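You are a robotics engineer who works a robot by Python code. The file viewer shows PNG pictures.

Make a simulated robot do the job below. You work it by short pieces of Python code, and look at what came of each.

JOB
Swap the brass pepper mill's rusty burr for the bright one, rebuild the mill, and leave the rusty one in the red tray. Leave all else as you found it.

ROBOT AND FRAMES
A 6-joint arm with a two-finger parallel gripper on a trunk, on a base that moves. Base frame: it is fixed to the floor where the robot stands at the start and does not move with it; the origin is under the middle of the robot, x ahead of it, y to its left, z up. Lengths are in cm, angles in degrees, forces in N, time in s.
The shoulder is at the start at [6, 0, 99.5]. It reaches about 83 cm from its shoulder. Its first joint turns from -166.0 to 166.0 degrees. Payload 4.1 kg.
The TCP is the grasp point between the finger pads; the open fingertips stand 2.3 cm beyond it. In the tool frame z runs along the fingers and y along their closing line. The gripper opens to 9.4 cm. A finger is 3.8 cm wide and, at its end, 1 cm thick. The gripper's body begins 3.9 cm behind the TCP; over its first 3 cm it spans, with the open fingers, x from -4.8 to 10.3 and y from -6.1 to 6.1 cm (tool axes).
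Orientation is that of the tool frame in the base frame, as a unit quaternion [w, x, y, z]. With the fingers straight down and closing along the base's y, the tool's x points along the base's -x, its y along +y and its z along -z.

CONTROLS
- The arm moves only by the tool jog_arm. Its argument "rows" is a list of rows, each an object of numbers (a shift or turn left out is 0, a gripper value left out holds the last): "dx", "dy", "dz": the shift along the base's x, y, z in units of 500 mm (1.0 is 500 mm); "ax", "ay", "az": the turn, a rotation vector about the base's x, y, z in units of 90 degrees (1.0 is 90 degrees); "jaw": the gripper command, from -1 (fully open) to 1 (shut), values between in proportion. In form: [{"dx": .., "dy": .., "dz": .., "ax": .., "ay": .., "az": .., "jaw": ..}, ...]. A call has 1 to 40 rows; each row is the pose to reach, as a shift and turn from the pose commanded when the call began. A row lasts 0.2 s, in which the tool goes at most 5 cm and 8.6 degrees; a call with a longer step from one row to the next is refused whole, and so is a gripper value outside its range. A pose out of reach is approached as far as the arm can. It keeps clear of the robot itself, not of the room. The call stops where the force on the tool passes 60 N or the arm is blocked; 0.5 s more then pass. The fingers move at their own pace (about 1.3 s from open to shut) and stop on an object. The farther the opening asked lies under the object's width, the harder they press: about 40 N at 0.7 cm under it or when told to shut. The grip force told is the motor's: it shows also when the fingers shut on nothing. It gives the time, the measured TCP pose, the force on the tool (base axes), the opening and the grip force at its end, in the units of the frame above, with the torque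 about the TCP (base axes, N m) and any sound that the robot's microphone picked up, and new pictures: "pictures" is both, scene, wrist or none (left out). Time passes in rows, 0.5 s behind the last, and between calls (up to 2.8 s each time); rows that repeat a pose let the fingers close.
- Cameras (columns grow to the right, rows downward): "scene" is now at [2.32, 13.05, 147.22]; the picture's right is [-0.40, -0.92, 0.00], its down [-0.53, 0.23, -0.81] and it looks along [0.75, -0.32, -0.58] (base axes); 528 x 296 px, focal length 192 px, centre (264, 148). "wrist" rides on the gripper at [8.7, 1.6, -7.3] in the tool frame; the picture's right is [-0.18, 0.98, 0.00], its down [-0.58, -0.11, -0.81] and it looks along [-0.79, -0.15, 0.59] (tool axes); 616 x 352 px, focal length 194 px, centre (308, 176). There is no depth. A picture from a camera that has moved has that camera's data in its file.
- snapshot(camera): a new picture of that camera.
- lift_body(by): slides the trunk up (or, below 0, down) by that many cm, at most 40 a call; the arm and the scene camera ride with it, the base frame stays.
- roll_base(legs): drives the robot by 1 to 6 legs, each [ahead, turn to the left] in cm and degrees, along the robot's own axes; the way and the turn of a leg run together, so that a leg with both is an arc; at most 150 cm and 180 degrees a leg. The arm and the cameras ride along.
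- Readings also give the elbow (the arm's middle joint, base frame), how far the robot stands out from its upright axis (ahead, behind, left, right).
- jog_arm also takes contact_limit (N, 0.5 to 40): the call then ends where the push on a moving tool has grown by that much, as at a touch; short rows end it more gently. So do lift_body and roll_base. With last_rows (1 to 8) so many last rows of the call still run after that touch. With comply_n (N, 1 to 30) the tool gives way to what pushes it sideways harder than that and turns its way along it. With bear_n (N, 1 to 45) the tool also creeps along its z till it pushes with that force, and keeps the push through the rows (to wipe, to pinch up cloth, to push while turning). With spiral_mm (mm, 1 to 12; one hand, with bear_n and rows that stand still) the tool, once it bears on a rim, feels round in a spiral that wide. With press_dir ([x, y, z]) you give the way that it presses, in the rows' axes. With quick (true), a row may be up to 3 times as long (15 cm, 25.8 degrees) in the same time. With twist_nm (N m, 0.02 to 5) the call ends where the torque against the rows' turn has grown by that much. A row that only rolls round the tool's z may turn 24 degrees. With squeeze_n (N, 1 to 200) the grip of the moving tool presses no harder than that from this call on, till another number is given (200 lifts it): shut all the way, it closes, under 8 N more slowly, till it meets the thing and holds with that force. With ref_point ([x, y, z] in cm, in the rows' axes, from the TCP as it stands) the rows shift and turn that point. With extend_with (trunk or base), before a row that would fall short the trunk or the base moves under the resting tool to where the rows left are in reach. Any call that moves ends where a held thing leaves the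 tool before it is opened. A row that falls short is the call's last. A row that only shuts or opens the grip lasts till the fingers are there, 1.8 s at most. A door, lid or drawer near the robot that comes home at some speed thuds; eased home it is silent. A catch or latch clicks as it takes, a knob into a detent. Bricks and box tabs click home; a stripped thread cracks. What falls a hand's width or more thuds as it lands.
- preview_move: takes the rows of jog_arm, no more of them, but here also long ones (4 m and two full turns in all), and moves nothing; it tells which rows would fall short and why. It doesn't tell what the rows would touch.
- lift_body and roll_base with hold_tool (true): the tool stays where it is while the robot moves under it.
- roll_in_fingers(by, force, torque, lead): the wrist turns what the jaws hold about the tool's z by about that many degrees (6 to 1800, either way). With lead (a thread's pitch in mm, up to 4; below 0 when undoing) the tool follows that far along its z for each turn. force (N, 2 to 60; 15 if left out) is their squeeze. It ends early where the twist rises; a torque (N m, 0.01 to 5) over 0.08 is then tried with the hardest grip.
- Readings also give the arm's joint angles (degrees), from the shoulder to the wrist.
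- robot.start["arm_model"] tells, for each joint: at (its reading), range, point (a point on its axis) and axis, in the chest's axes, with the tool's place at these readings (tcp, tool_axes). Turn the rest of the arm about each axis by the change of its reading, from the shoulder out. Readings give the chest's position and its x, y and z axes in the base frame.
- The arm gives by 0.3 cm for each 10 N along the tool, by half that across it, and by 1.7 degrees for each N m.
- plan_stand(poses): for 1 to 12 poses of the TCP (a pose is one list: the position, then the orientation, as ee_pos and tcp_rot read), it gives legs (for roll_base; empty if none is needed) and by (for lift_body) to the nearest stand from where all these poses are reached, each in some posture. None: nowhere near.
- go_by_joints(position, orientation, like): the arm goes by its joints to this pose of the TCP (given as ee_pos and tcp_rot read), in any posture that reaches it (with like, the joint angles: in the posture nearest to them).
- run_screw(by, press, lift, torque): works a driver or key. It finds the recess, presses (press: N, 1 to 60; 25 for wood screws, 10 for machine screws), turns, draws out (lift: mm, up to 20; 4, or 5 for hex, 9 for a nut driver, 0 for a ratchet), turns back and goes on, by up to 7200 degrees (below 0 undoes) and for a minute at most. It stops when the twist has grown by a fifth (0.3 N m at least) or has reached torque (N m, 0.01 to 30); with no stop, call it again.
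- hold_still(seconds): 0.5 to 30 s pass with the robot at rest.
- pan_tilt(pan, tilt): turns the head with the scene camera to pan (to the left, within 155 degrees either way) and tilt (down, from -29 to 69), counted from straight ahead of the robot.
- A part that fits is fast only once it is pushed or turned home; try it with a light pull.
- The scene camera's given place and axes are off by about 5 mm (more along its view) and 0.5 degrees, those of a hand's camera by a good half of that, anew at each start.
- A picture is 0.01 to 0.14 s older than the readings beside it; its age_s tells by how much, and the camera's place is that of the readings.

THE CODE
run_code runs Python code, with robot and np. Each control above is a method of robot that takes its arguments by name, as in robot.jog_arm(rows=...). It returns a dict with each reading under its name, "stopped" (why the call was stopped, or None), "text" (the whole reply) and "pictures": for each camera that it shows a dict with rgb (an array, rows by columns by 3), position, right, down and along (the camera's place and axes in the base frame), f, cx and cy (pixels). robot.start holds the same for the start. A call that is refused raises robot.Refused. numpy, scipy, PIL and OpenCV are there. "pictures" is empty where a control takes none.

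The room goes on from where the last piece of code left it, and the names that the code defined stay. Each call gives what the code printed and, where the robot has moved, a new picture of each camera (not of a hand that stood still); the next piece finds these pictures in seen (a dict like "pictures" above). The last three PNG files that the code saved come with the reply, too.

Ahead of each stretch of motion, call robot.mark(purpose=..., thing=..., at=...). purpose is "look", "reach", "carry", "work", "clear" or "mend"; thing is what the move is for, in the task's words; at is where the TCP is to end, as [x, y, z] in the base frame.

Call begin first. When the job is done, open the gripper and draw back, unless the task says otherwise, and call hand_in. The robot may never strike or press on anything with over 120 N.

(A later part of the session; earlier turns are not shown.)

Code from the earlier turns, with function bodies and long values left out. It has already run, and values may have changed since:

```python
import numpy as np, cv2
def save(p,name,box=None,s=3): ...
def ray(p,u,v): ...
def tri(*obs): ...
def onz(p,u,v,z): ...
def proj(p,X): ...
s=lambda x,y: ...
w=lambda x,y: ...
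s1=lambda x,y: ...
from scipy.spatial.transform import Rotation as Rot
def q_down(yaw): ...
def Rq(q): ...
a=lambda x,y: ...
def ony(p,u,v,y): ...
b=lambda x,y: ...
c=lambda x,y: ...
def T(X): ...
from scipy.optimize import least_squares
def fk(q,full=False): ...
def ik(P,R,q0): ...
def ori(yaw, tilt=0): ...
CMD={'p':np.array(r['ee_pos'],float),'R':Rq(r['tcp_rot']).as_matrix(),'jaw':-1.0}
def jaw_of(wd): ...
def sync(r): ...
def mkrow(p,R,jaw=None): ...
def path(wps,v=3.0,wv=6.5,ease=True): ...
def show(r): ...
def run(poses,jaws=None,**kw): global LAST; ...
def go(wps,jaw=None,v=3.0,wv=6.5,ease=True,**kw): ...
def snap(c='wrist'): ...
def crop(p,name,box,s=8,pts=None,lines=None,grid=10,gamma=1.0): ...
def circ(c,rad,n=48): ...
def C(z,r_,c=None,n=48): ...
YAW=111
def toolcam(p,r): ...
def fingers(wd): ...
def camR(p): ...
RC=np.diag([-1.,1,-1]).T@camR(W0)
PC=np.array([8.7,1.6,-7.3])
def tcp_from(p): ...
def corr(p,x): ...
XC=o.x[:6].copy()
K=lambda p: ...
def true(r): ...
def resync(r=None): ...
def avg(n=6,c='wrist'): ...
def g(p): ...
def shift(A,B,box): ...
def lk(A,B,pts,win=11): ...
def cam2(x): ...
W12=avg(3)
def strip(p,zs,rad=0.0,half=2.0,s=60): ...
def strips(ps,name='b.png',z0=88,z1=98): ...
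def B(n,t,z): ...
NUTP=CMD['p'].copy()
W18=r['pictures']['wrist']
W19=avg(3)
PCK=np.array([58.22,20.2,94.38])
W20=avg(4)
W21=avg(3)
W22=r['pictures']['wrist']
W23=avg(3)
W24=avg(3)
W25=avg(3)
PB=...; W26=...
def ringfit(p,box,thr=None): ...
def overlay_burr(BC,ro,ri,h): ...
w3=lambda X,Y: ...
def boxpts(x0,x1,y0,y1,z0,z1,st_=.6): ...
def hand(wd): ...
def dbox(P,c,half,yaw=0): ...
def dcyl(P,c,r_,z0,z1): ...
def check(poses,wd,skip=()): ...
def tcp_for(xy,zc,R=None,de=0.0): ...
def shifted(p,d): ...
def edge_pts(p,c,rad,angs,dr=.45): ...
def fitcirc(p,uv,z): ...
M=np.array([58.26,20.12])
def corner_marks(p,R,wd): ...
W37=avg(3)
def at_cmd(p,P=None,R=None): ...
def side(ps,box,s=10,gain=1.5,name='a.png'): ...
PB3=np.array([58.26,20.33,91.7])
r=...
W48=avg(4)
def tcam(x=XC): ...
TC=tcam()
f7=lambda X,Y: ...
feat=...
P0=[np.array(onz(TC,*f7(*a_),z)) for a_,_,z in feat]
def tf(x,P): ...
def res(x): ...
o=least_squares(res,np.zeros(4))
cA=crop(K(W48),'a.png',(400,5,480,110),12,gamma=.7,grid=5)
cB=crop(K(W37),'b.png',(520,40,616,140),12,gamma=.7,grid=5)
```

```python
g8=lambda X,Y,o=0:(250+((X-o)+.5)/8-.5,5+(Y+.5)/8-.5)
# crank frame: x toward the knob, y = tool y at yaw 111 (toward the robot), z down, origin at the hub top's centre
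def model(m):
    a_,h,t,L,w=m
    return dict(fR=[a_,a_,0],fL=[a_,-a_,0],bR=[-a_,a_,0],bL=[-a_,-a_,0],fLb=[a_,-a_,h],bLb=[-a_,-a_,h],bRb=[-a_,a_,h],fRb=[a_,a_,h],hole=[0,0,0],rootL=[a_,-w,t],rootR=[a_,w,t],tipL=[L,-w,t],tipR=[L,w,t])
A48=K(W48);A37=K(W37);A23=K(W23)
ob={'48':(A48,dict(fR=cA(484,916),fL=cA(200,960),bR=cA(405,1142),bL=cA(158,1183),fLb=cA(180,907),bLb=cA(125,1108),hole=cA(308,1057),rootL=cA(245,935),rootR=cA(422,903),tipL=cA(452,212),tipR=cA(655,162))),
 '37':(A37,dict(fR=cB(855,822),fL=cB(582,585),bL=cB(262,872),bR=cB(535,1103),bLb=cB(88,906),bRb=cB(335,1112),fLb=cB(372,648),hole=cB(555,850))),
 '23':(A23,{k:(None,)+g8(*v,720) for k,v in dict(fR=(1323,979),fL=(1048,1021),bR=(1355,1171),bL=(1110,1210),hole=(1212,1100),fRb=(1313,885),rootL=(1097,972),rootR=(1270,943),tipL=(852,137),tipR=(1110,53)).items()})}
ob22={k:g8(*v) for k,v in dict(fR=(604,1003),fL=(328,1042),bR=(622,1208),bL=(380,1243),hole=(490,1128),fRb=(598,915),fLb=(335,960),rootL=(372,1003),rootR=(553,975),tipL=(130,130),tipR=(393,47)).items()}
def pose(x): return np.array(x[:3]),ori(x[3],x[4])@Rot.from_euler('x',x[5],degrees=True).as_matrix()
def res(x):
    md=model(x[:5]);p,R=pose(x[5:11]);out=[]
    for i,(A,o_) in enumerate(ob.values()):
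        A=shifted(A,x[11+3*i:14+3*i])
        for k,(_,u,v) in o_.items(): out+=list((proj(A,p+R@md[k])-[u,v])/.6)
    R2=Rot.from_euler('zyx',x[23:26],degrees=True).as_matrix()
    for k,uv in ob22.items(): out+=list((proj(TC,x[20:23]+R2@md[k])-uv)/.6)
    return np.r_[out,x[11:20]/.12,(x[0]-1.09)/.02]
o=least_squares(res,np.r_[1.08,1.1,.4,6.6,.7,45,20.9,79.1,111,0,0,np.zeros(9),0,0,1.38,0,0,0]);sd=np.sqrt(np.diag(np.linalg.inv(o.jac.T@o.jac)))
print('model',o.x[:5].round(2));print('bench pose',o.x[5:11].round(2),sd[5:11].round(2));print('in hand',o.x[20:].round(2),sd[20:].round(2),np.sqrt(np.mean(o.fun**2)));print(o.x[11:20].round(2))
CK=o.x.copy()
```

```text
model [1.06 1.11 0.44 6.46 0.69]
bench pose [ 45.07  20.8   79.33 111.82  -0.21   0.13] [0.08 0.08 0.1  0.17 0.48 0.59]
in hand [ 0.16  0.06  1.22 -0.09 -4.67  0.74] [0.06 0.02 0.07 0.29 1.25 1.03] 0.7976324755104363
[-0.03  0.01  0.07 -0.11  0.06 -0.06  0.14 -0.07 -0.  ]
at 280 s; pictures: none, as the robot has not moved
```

```python
CMD['p']=np.array([PB3[0],PB3[1],91.68]);CMD['R']=ori(YAW);p0=CMD['p'].copy()
robot.mark(purpose="clear",thing="brass body of the pepper mill",at=list((p0+[0,0,5.5]).round(1)))
r=run([(p0,ori(YAW))],jaw_of(6.8));W49=avg(3)
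YC=111.6
CG=np.array([45.04,20.84,80.58])
robot.mark(purpose="reach",thing="crank of the pepper mill",at=list(CG.round(1)))
ps=path([(p0+[-.3,0,5.3],ori(YAW)),([52.5,20.5,97.6],ori(YAW)),(CG+[1.2,0,11],ori(YC)),(CG+[0,0,3],ori(YC)),(CG,ori(YC))],v=2.8)
check(ps[:4],6.8,skip=('body',));check(ps[4:],3.5,skip=('body',))
r=run(ps,[None]*4+[jaw_of(3.4)]*(len(ps)-4),pictures='both');W50=avg(4);print(true(r))
side([W23,W50],(250,5,340,170),8,gain=1.3)
side([W48,W49],(240,25,390,205),5,gain=1.1,name='b.png')
```

```text
t 281.2 pos [58.36, 20.16, 91.65] cmd [58.26 20.33 91.68] roterr [-0.03  0.16  0.1 ] F [0.3, -0.1, 0.3] T [0.02, 0.0, 0.02] w 6.78 gf 0.1 q [1.3, 26.8, 0.0, 98.2, 0.0, 55.1, -90.8] stop None
    ['mean force: [-0.18, 0.25, -0.76]', "joints allow a turn about the tool's z of: [260.0, -80.0]"]
4 {'shaft': (1.24, 'fing', 3), 'base': (7.86, 'fing', 0), 'crank': (11.73, 'fing', 0), 'nut': (16.96, 'fing', 0), 'butter': (7.18, 'fing', 0), 'bench': (13.01, 'fing', 0), 'press': (17.09, 'cam', 0)} q [ -1.  16.   0. 103.  -0.  61. -88.] maxstep [2. 5. 0. 7. 0. 4. 2.]
9 {'shaft': (3.2, 'fing', 0), 'base': (2.18, 'rail', 8), 'crank': (0.62, 'fing', 8), 'nut': (5.37, 'box', 8), 'butter': (13.9, 'hous', 8), 'bench': (0.23, 'fing', 8), 'press': (20.83, 'cam', 4)} q [ -7.  24.   0. 128.  -0.  28. -83.] maxstep [2. 4. 0. 6. 0. 5. 1.]
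t 284.2 pos [45.08, 20.8, 80.4] cmd [45.04 20.84 80.58] roterr [-0.13 -0.19  0.16] F [0.0, 0.3, -0.4] T [0.0, -0.02, 0.01] w 3.35 gf 0.1 q [-7.2, 24.6, 0.0, 127.8, -0.3, 27.4, -82.7] stop None
    ["joints allow a turn about the tool's z of: [250.0, -90.0]"]
[45.03 20.72 80.59]
at 284 s; pictures: scene, wrist, a.png, b.png
```

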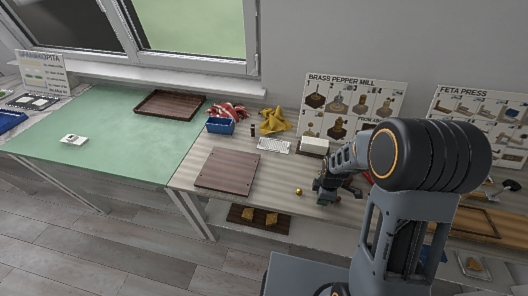

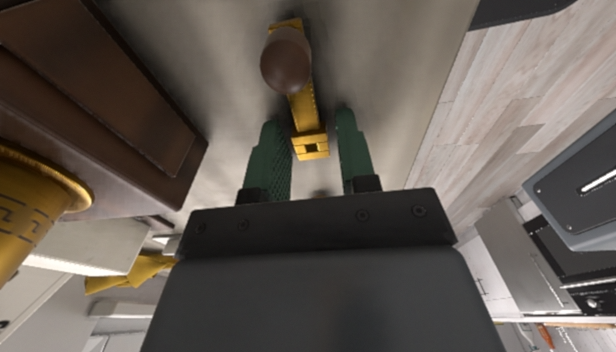

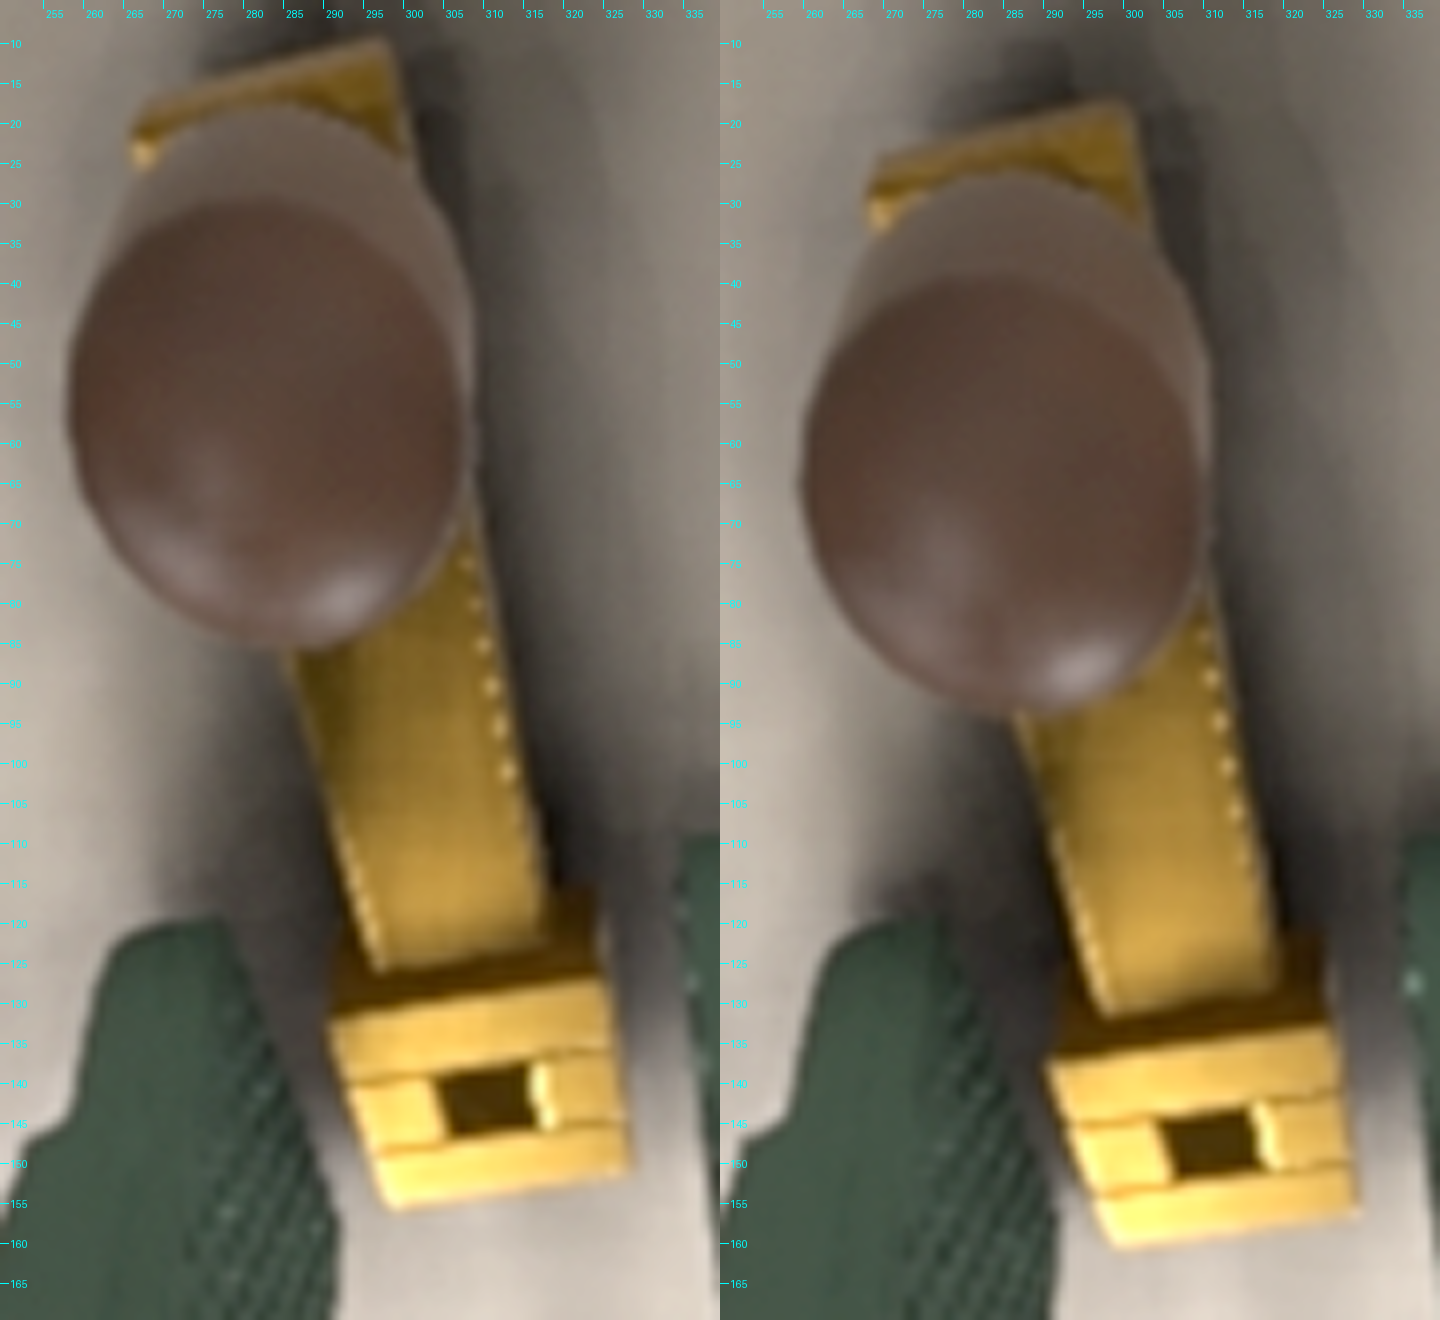

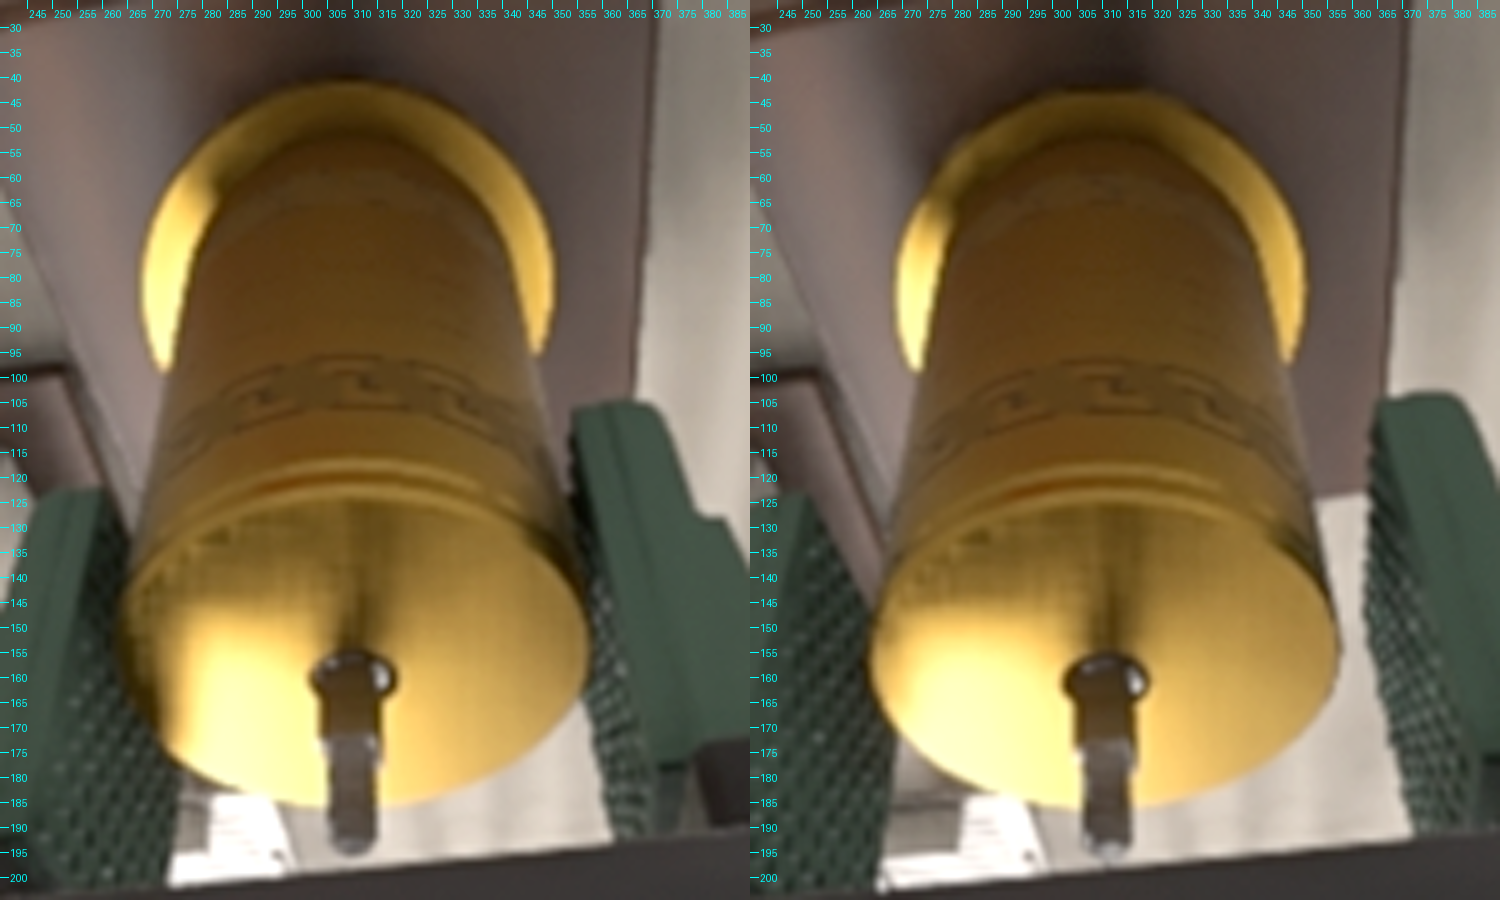

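```python
r=run([(CG,ori(YC))]*4,[1.0]*4,squeeze_n=200);W51=avg(3)
robot.mark(purpose="carry",thing="crank of the pepper mill",at=[58.25,20.1,94.2])
if 2.0<r['grip_width']<2.3:
    HV=np.array([58.3,20.08,97.3])
    r=go([(CG+[0,0,3.5],ori(YC)),(CG+[1.2,0,12],ori(YC)),([52.5,20.4,98.0],ori(YC)),(HV,ori(YC))],v=2.8,pictures='wrist')
    W52=avg(5);print(true(r))
    side([W21,W52],(250,5,350,170),8,gain=1.3)
```

```text
t 285.6 pos [45.08, 20.82, 80.4] cmd [45.04 20.84 80.58] roterr [-0.03 -0.25  0.16] F [-0.2, 0.5, 0.4] T [-0.06, -0.02, 0.03] w 2.15 gf 39.9 q [-7.2, 24.6, 0.0, 127.8, -0.3, 27.4, -82.7] stop None
    ['mean force: [-0.23, 0.18, -0.08]', "joints allow a turn about the tool's z of: [250.0, -90.0]"]
t 288.4 pos [58.4, 19.92, 97.08] cmd [58.3  20.08 97.3 ] roterr [-0.06 -0.09  0.16] F [0.8, 0.0, -1.0] T [0.05, -0.02, 0.02] w 2.15 gf 39.9 q [1.7, 22.6, 0.0, 94.4, 0.1, 63.0, -91.7] stop None
    ["joints allow a turn about the tool's z of: [260.0, -80.0]"]
[58.36 19.9  97.29]
at 288 s; pictures: scene, wrist, a.png
```

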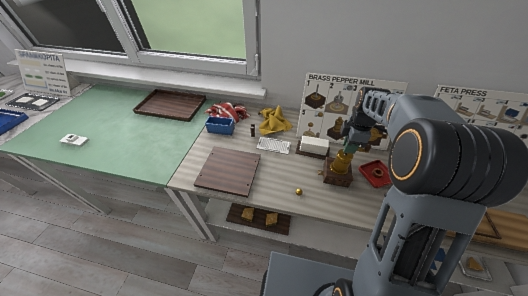

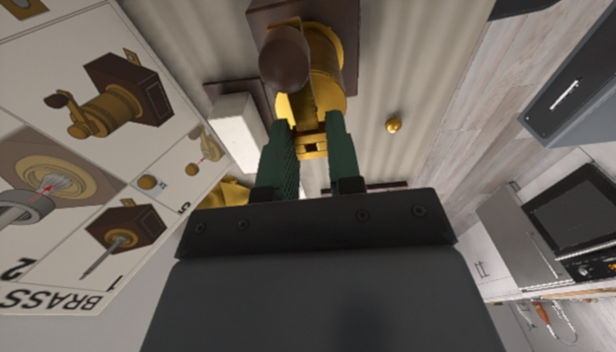

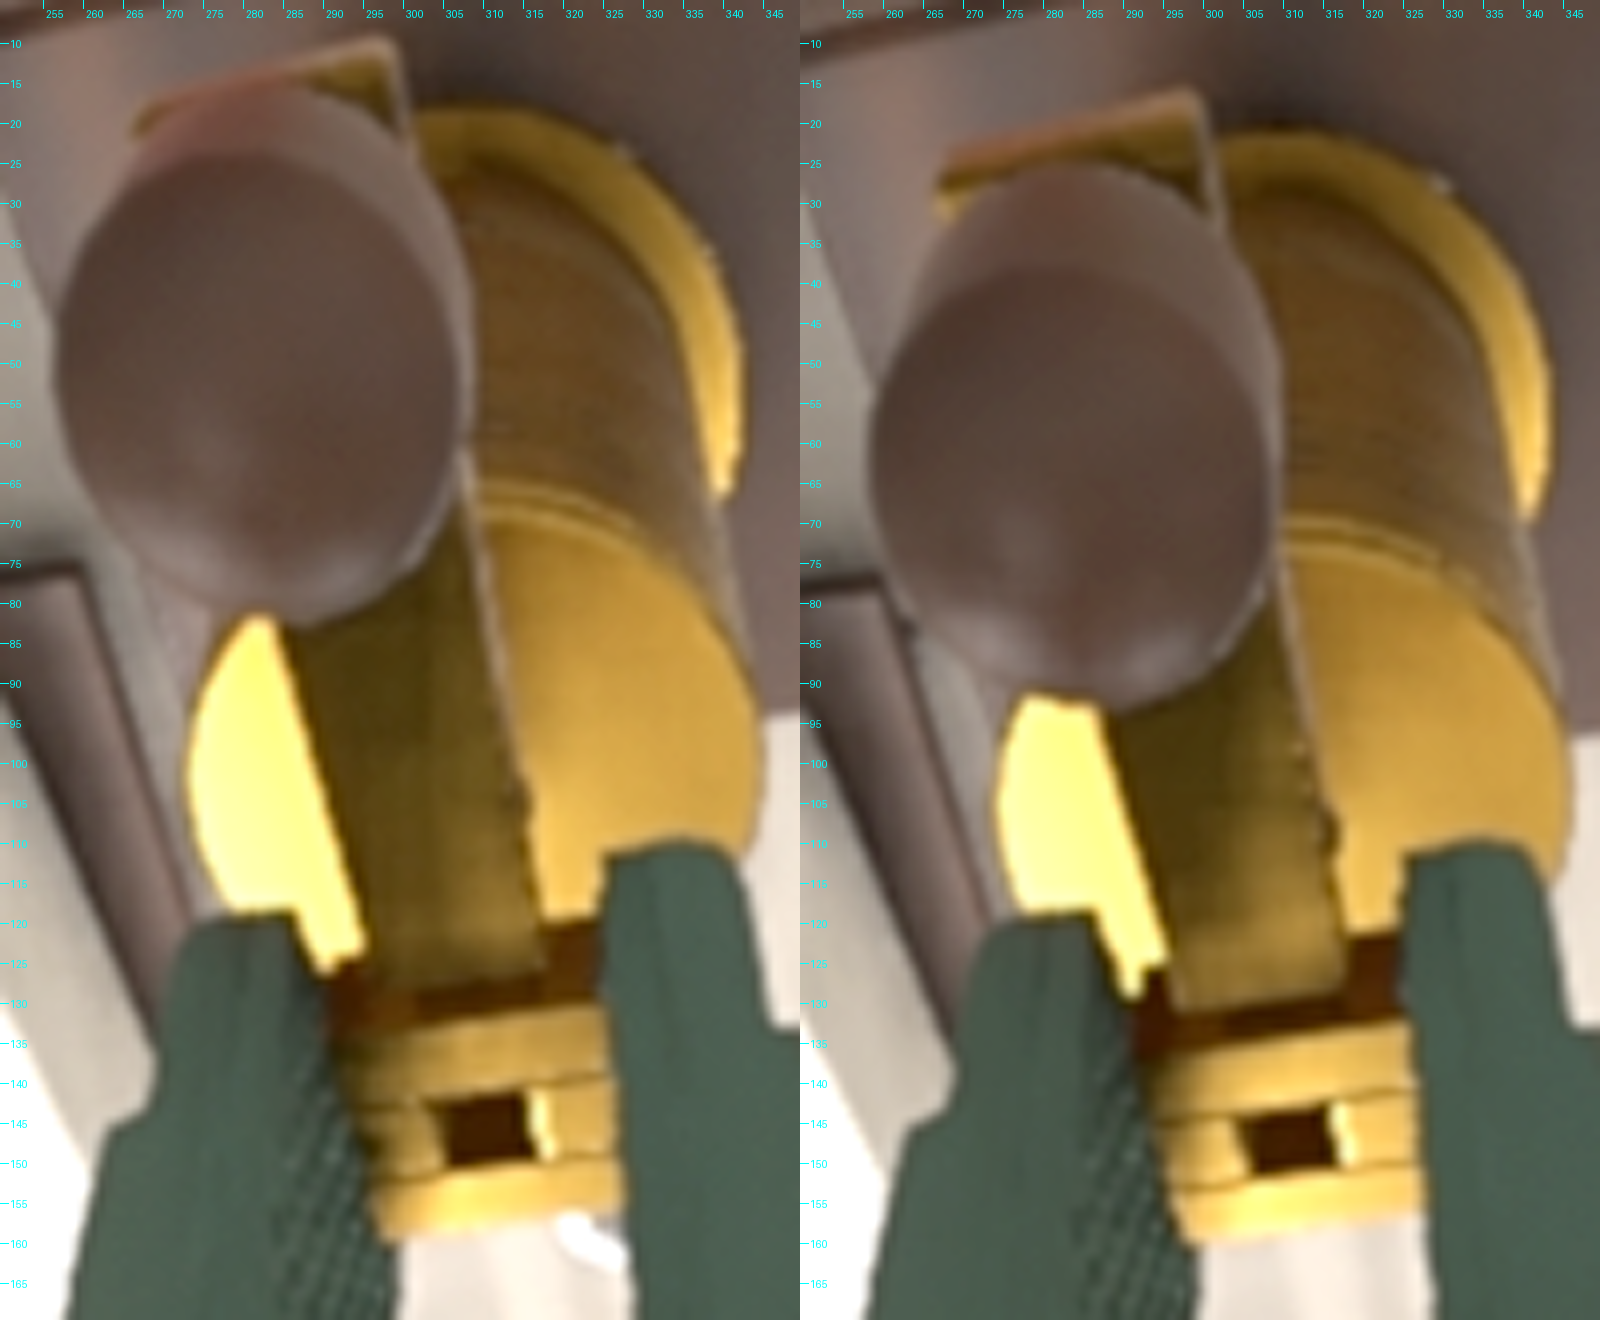

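```python
def rel_move(Wa,Wb,feats,Pa):
    """hand's move from picture a to picture b, from fixed features (box, height)"""
    A=at_cmd(Wa,Pa);Bc=at_cmd(Wb,Pa);obs=[]
    for bx,z in feats:
        c_,dx,dy=shift(g(Wa),g(Wb),bx);u,v=(bx[0]+bx[2]-1)/2,(bx[1]+bx[3]-1)/2;obs.append((np.array(onz(A,u,v,z)),np.array([u+dx,v+dy])));print(bx,c_,dx,dy)
    f=lambda x:np.ravel([proj(shifted(Bc,x),P)-uv for P,uv in obs])
    o=least_squares(f,np.zeros(3),loss='soft_l1',f_scale=.4);print('move',o.x.round(2),o.fun.round(1));return o.x
FE=[((347,86,362,100),83.18),((252,70,264,82),78.8),((314,16,340,42),83.75),((316,62,342,88),91.45),((238,2,254,16),83.18),((202,76,214,88),78.8),((206,108,220,122),84.5)]
mv=rel_move(W21,W52,FE,PCK+[0,0,3.1])
for n,p,P in(('W20',W20,PCK),('W21',W21,PCK+[0,0,3.1]),('W52',W52,CMD['p']),('W19',W19,[58.2,20.25,98.2]),('W24',W24,[58.25,20.2,97.6])):
    A=at_cmd(p,P);uv=edge_pts(A,[*M,83.75],3.39,np.r_[-165:-85:3]);Pz=np.array([onz(A,u,v,83.75)[:2] for u,v in uv])
    o=least_squares(lambda x:np.linalg.norm(Pz-x,axis=1)-3.37,M,loss='soft_l1',f_scale=.03);print(n,np.round(P,2),o.x.round(2),(o.x-np.array(P)[:2]).round(2))
```

```text
(347, 86, 362, 100) 0.99 0.6 2.7
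(252, 70, 264, 82) 0.83 -0.2 1.7
(314, 16, 340, 42) 0.96 1.2 3.2
(316, 62, 342, 88) 0.86 0.8 3.7
(238, 2, 254, 16) 0.99 1.2 2.8
(202, 76, 214, 88) 0.99 0.2 1.0
(206, 108, 220, 122) 0.97 0.2 1.5
move [ 0.1  -0.23 -0.2 ] [-0.3 -0.1  0.6 -0.3 -0.2  0.2  0.3  1.1 -0.  -0.2 -0.1 -0.1 -0.1 -0.2]
W20 [58.22 20.2  94.38] [58.24 20.23] [0.02 0.03]
W21 [58.22 20.2  97.48] [58.29 20.18] [ 0.07 -0.02]
W52 [58.3  20.08 97.3 ] [58.24 20.3 ] [-0.06  0.22]
W19 [58.2  20.25 98.2 ] [58.23 20.17] [ 0.03 -0.08]
W24 [58.25 20.2  97.6 ] [58.37 20.17] [ 0.12 -0.03]
at 288 s; pictures: none, as the robot has not moved
```

```python
PK2=np.array([58.22,20.28,94.2])
r=run([(PK2+[0,0,dz],ori(YC)) for dz in (2.7,2.35,2.05,1.75,1.45,1.2,.95,.7,.45,.2,0,-.2,-.4)],contact_limit=5,pictures='wrist')
W53=avg(5);print(true(r))
side([W20,W53],(255,60,355,175),8,gain=1.3)
```

```text
t 289.7 pos [58.3, 20.27, 96.54] cmd [58.3  20.27 96.54] roterr [0. 0. 0.] F [-0.3, 0.8, 1.1] T [0.01, 0.04, 0.03] w 2.15 gf 40.0 q [1.3, 22.8, 0.0, 95.1, 0.0, 62.1, -91.4] stop stopped in row 4: the force on the tool changed by as much as was asked; the commanded pose now lies on the row's line, as far along as the tool got
    ["joints allow a turn about the tool's z of: [260.0, -80.0]", "stopped in row 4: the force on the tool changed by as much as was asked; the commanded pose now lies on the row's line, as far along as the tool got"]
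[58.17 20.25 96.72]
at 290 s; pictures: scene, wrist, a.png
```

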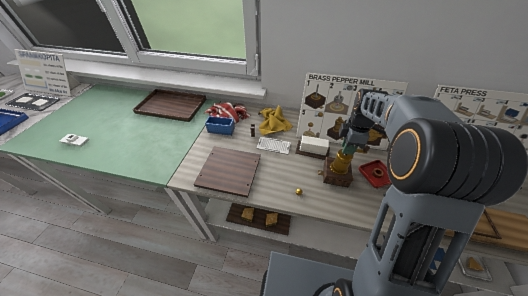

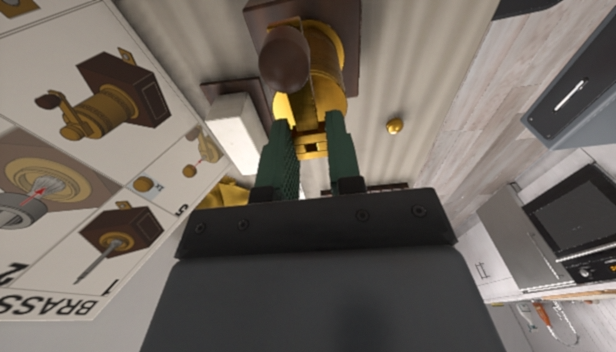

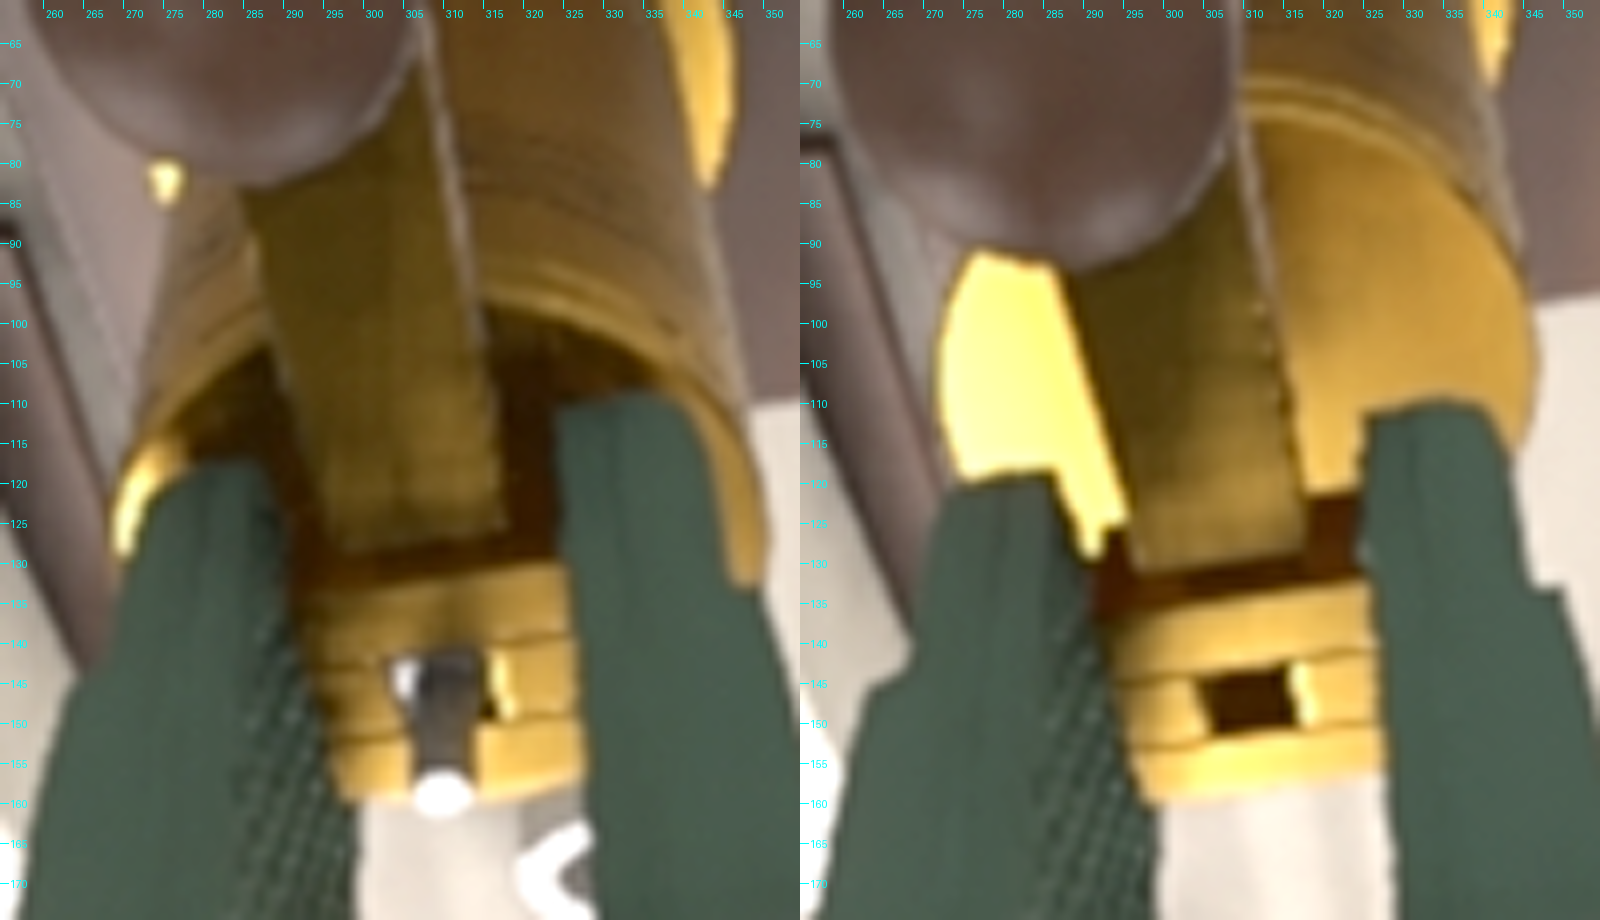

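```python
IM=dict(W24=(W24,[58.25,20.2,97.6]),W19=(W19,[58.2,20.25,98.2]),W20=(W20,PCK),W21=(W21,PCK+[0,0,3.1]),W26=(W26,PB+[0,0,2.6]),W49=(W49,[58.26,20.33,91.68]),W52=(W52,HV),W53=(W53,[58.22,20.28,96.62]))
A24=at_cmd(*IM['W24'])
crop(W24,'a.png',(190,0,420,170),6,gamma=.8)
seeds=dict(FLt=((355.7,90.8),83.18),BRt=((244.3,9.0),83.18),dishR=((259.8,73.8),78.8),dishL=((203.3,80.5),78.8),butT=((241.5,113.7),84.3),butL=((208,118),84.3))
def sub(p,uv,win=4):
    G=g(p).astype(np.float32);c_=cv2.cornerSubPix(G,np.float32([[uv]]),(win,win),(-1,-1),(3,40,.01));return c_.ravel()
OBSB={}
for n,(p,P) in IM.items():
    A=at_cmd(p,P);OBSB[n]={}
    for k,(uv,z) in seeds.items():
        X3=onz(A24,*sub(W24,uv),z);pr=proj(A,X3)
        if pr[1]<5: continue
        s_=sub(p,pr)
        if np.linalg.norm(s_-pr)<4.5: OBSB[n][k]=s_
    print(n,{k:v.round(1).tolist() for k,v in OBSB[n].items()})
```

```text
W24 {'FLt': [355.8999938964844, 90.9000015258789], 'BRt': [243.3000030517578, 8.699999809265137], 'dishR': [260.79998779296875, 75.5999984741211], 'dishL': [201.3000030517578, 82.69999694824219], 'butT': [240.3000030517578, 112.5], 'butL': [206.8000030517578, 117.69999694824219]}
W19 {'FLt': [356.0, 88.5999984741211], 'BRt': [244.89999389648438, 6.199999809265137], 'dishR': [261.70001220703125, 73.4000015258789], 'dishL': [202.5, 80.69999694824219], 'butT': [241.3000030517578, 109.80000305175781], 'butL': [208.10000610351562, 115.19999694824219]}
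W20 {'FLt': [360.70001220703125, 108.30000305175781], 'BRt': [235.8000030517578, 22.600000381469727], 'dishR': [257.5, 89.5], 'dishL': [193.6999969482422, 96.69999694824219], 'butT': [235.60000610351562, 130.6999969482422], 'butL': [199.1999969482422, 135.1999969482422]}
W21 {'FLt': [356.29998779296875, 92.19999694824219], 'BRt': [243.1999969482422, 10.100000381469727], 'dishR': [261.3999938964844, 77.5], 'dishL': [201.3000030517578, 83.5], 'butT': [240.60000610351562, 113.80000305175781], 'butL': [206.6999969482422, 118.9000015258789]}
W26 {'FLt': [361.3999938964844, 104.5], 'BRt': [235.5, 22.899999618530273], 'dishR': [257.79998779296875, 89.80000305175781], 'dishL': [193.60000610351562, 96.69999694824219], 'butT': [235.10000610351562, 130.8000030517578], 'butL': [198.6999969482422, 135.1999969482422]}
W49 {'FLt': [363.6000061035156, 124.19999694824219], 'BRt': [227.5, 33.29999923706055], 'dishR': [253.39999389648438, 100.0], 'dishL': [186.3000030517578, 107.69999694824219], 'butT': [230.6999969482422, 147.10000610351562], 'butL': [191.5, 150.0]}
W52 {'FLt': [357.0, 94.80000305175781], 'BRt': [244.39999389648438, 12.600000381469727], 'dishR': [259.8999938964844, 77.69999694824219], 'dishL': [201.3000030517578, 84.4000015258789], 'butT': [240.5, 115.30000305175781], 'butL': [207.0, 120.9000015258789]}
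W53 {'FLt': [357.5, 95.69999694824219], 'BRt': [241.5, 10.5], 'dishR': [259.5, 77.5], 'dishL': [198.60000610351562, 85.0], 'butT': [238.39999389648438, 116.5], 'butL': [204.3000030517578, 121.4000015258789]}
at 290 s; pictures: a.png
```

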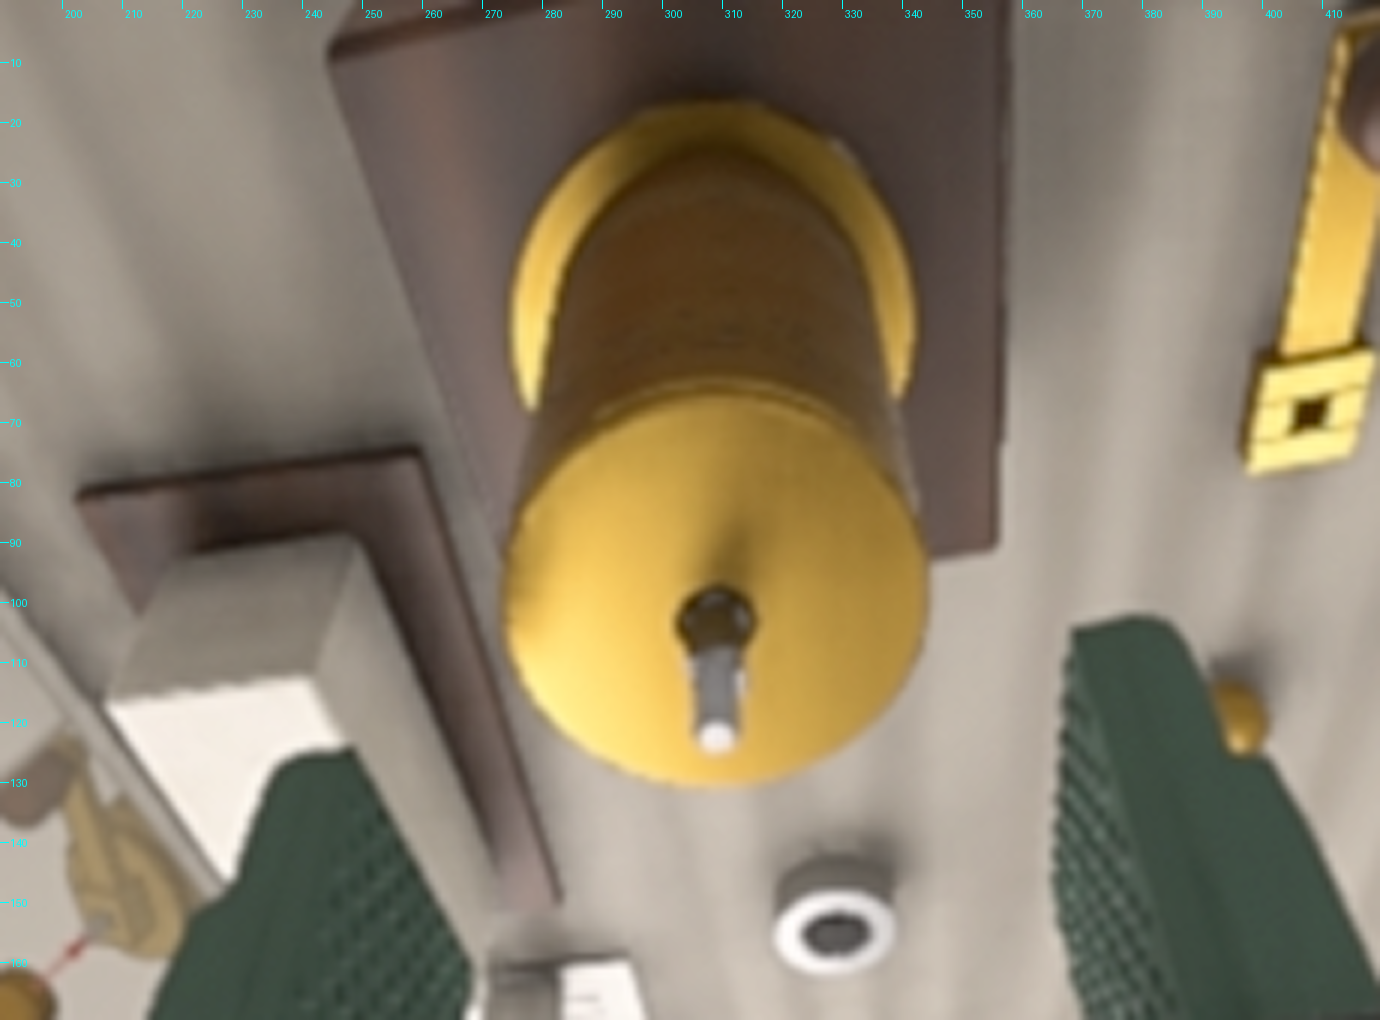

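```python
del OBSB['W26']['FLt']
for n in OBSB: OBSB[n].pop('dishR',None)
OBSB['W24']['peg']=np.array([308.8,122.3]);OBSB['W19']['peg']=np.array([310.1,118.0]);OBSB['W20']['peg']=np.array([309.8,158.7]);OBSB['W26']['peg']=np.array([309.2,159.4]);OBSB['W49']['peg']=np.array([310.8,195.0])
def bundle(IM,OBSB):
    names=list(IM);keys=['FLt','BRt','dishL','butT','butL','peg']
    A0={n:at_cmd(*IM[n]) for n in names}
    PL={}
    for n in names:
        uv=edge_pts(A0[n],[*M,83.75],3.39,np.r_[-165:-85:5] if n in('W19','W20','W21','W52','W53') else np.r_[-160:20:8]);PL[n]=uv
    X0=[onz(A24,*OBSB['W24'][k],seeds[k][1] if k!='peg' else 94.1) for k in keys]
    def cam(n,x):
        o=dict(A0[n]);o['position']=A0[n]['position']+x[:3];o['right'],o['down'],o['along']=(Rot.from_rotvec(np.radians(x[3:])).as_matrix()@camR(A0[n])).T;return o
    nk=3*len(keys)
    def res(x):
        out=[];Xs=dict(zip(keys,x[:nk].reshape(-1,3)));pl=x[nk:nk+3]
        for i,n in enumerate(names):
            d=x[nk+3+6*i:nk+9+6*i];A=cam(n,d)
            for k,uv in OBSB[n].items(): out+=list((proj(A,Xs[k])-uv)/.35)
            for u,v in PL[n]:
                o_,d_=ray(A,u,v);P=o_+d_*(83.75-o_[2])/d_[2];out.append((np.linalg.norm(P[:2]-pl[:2])-pl[2])/.07)
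            out+=list(d[:3]/.1)+list(d[3:]/.15)
        out+=list((Xs['peg'][:2]-pl[:2])/.15)
        return np.array(out)
    o=least_squares(res,np.r_[np.ravel(X0),*M,3.38,np.zeros(6*len(names))],loss='soft_l1')
    peg=o.x[nk-3:nk];print('peg',peg.round(2),'plate',o.x[nk:nk+3].round(2),np.sqrt(np.mean(o.fun**2)).round(2));out={}
    for i,n in enumerate(names):
        d=o.x[nk+3+6*i:nk+9+6*i];A=cam(n,d);pc=camR(A).T@(peg-A['position']);pt_=TC['position']+np.array([TC['right'],TC['down'],TC['along']]).T@pc
        out[n]=pt_;print(n,d.round(2),'peg in tool',pt_.round(2),proj(A,peg).round(1))
    return out
PEG=bundle(IM,OBSB)
for z in (1.25,1.35,1.45): print(z,'hole now',onz(TC,310.7,147.3,z),'hole then',onz(TC,310.3,145.7,z))
```

```text
peg [58.26 20.17 94.07] plate [58.29 20.22  3.38] 0.52
W24 [-0.07  0.04  0.09 -0.04  0.02  0.01] peg in tool [ 0.09 -0.05  3.61] [308.9 122.5]
W19 [ 0.06  0.08 -0.09 -0.02  0.04  0.07] peg in tool [0.15 0.03 4.03] [309.9 118. ]
W20 [ 0.02 -0.02 -0.03  0.03  0.01 -0.12] peg in tool [0.02 0.   0.29] [309.9 158.5]
W21 [-0.01  0.01  0.    0.06 -0.02  0.04] peg in tool [ 0.05 -0.03  3.43] [309.2 124.6]
W26 [-0.01 -0.03 -0.    0.03 -0.01  0.02] peg in tool [ 0.02 -0.04  0.24] [309.2 159.3]
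W49 [ 0.   -0.03  0.06 -0.06 -0.02  0.01] peg in tool [ 0.12  0.06 -2.34] [310.8 195.1]
W52 [ 0.01 -0.05 -0.04 -0.03 -0.01 -0.03] peg in tool [-0.15  0.01  3.19] [310.3 129.1]
W53 [-0.01  0.01  0.03  0.03 -0.02 -0.02] peg in tool [0.14 0.01 2.58] [309.6 131.7]
1.25 hole now [0.   0.05 1.25] hole then [0.15 0.05 1.25]
1.35 hole now [-0.1   0.04  1.35] hole then [0.05 0.04 1.35]
1.45 hole now [-0.2   0.02  1.45] hole then [-0.05  0.02  1.45]
at 290 s; pictures: none, as the robot has not moved
```

```python
CMD['p']=np.array([PK2[0],PK2[1],96.62]);CMD['R']=ori(YC)
PK3=np.array([58.32,20.07,94.2])
robot.mark(purpose="mend",thing="crank of the pepper mill",at=list(PK3.round(1)))
r=run([(PK3+[0,0,dz],ori(YC)) for dz in (2.55,2.35,2.05,1.75,1.45,1.2,.95,.7,.45,.2,0,-.2,-.4)],contact_limit=5,pictures='wrist')
W54=avg(5);print(true(r))
side([W20,W54],(255,60,355,175),8,gain=1.3)
```

```text
t 292.9 pos [58.36, 19.98, 94.27] cmd [58.36 19.98 94.27] roterr [0. 0. 0.] F [0.4, -0.4, 0.4] T [0.02, 0.0, 0.01] w 2.15 gf 39.8 q [1.6, 24.6, 0.0, 96.6, 0.0, 58.7, -91.7] stop stopped in row 13: the force on the tool changed by as much as was asked; the commanded pose now lies on the row's line, as far along as the tool got
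    ["joints allow a turn about the tool's z of: [260.0, -80.0]", "stopped in row 13: the force on the tool changed by as much as was asked; the commanded pose now lies on the row's line, as far along as the tool got"]
[58.35 19.95 94.46]
at 293 s; pictures: scene, wrist, a.png
```

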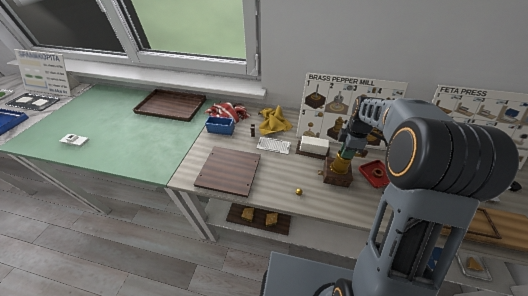

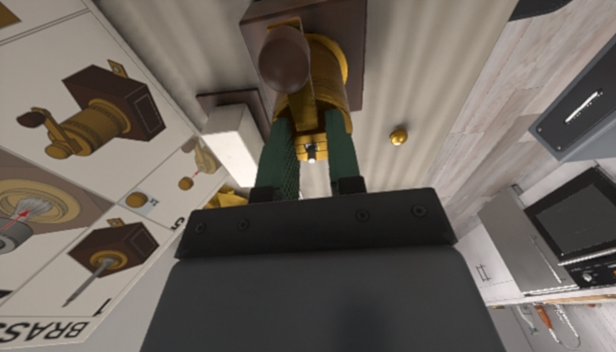

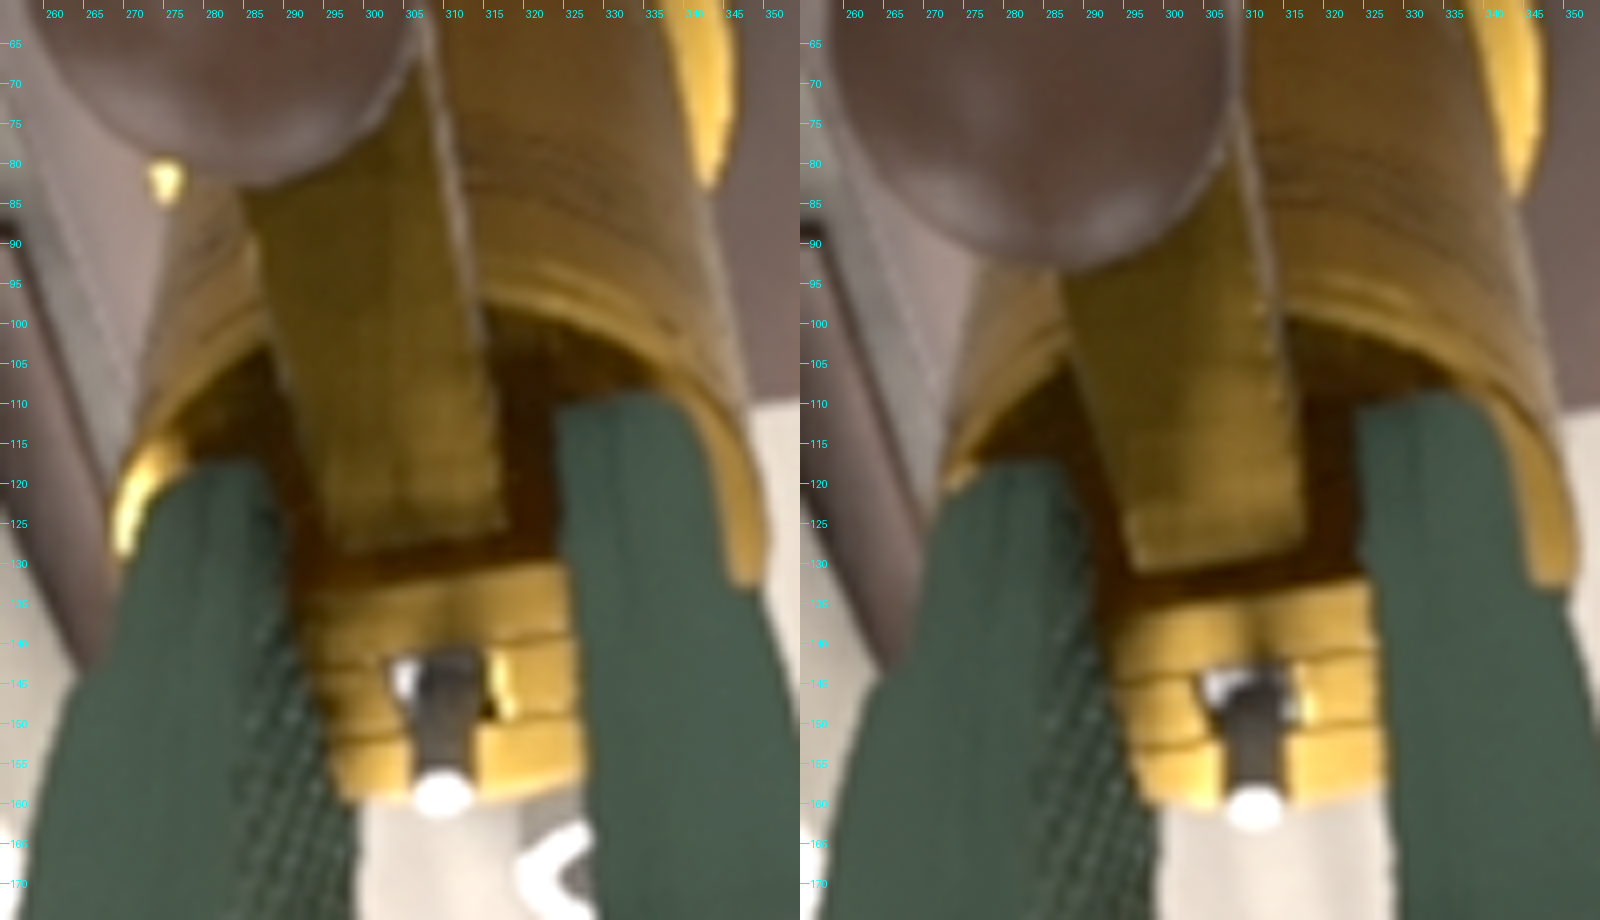

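```python
CMD['p']=np.array([PK3[0],PK3[1],94.32]);CMD['R']=ori(YC);p0=CMD['p'].copy()
robot.mark(purpose="clear",thing="crank of the pepper mill",at=list((p0+[0,0,3.5]).round(1)))
r=run([(p0,ori(YC))],jaw_of(3.6));W55=avg(4)
# nut's offset along the tool's x as it was left, from its lower near edge
lo=onz(TC,310.7,126.5,2.33);print('near edge',lo,'axis x',lo[0]-1.25)
xo=lo[0]-1.25
NG=NUTP+ori(YAW)[:,0]*xo+[0,0,.17];print(NG)
robot.mark(purpose="reach",thing="top nut of the pepper mill",at=list(NG.round(1)))
ps=path([(p0+[-.2,.1,3.2],ori(YC)),([53,23,97.8],ori(YC)),(NG+[1.5,-.8,11],ori(YAW)),(NG+[0,0,3],ori(YAW)),(NG,ori(YAW))],v=2.8)
r=run(ps,jaw_of(3.8),pictures='both');W56=avg(4);print(true(r))
side([W18,W56],(265,105,355,180),8,gain=1.3)
side([W54,W55],(255,20,355,175),8,gain=1.3,name='b.png')
```

```text
t 294.3 pos [58.35, 19.98, 94.26] cmd [58.32 20.07 94.32] roterr [-0.06 -0.09  0.16] F [0.0, -0.5, 0.2] T [-0.02, -0.01, 0.02] w 3.55 gf 0.0 q [1.6, 24.6, 0.0, 96.7, 0.0, 58.7, -91.7] stop None
    ['mean force: [0.15, 0.15, 0.17]', "joints allow a turn about the tool's z of: [260.0, -80.0]"]
near edge [0.77 0.19 2.33] axis x -0.48
[42.24798338 29.4081186  80.57      ]
t 297.5 pos [42.34, 29.31, 80.41] cmd [42.25 29.41 80.57] roterr [0.13 0.19 0.19] F [-0.7, 0.0, -0.5] T [-0.03, -0.01, 0.0] w 3.74 gf 0.2 q [-20.4, 27.9, 0.0, 121.7, 0.3, 30.6, -69.3] stop None
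    ["joints allow a turn about the tool's z of: [240.0, -100.0]"]
[42.3  29.3  80.61]
at 298 s; pictures: scene, wrist, a.png, b.png
```

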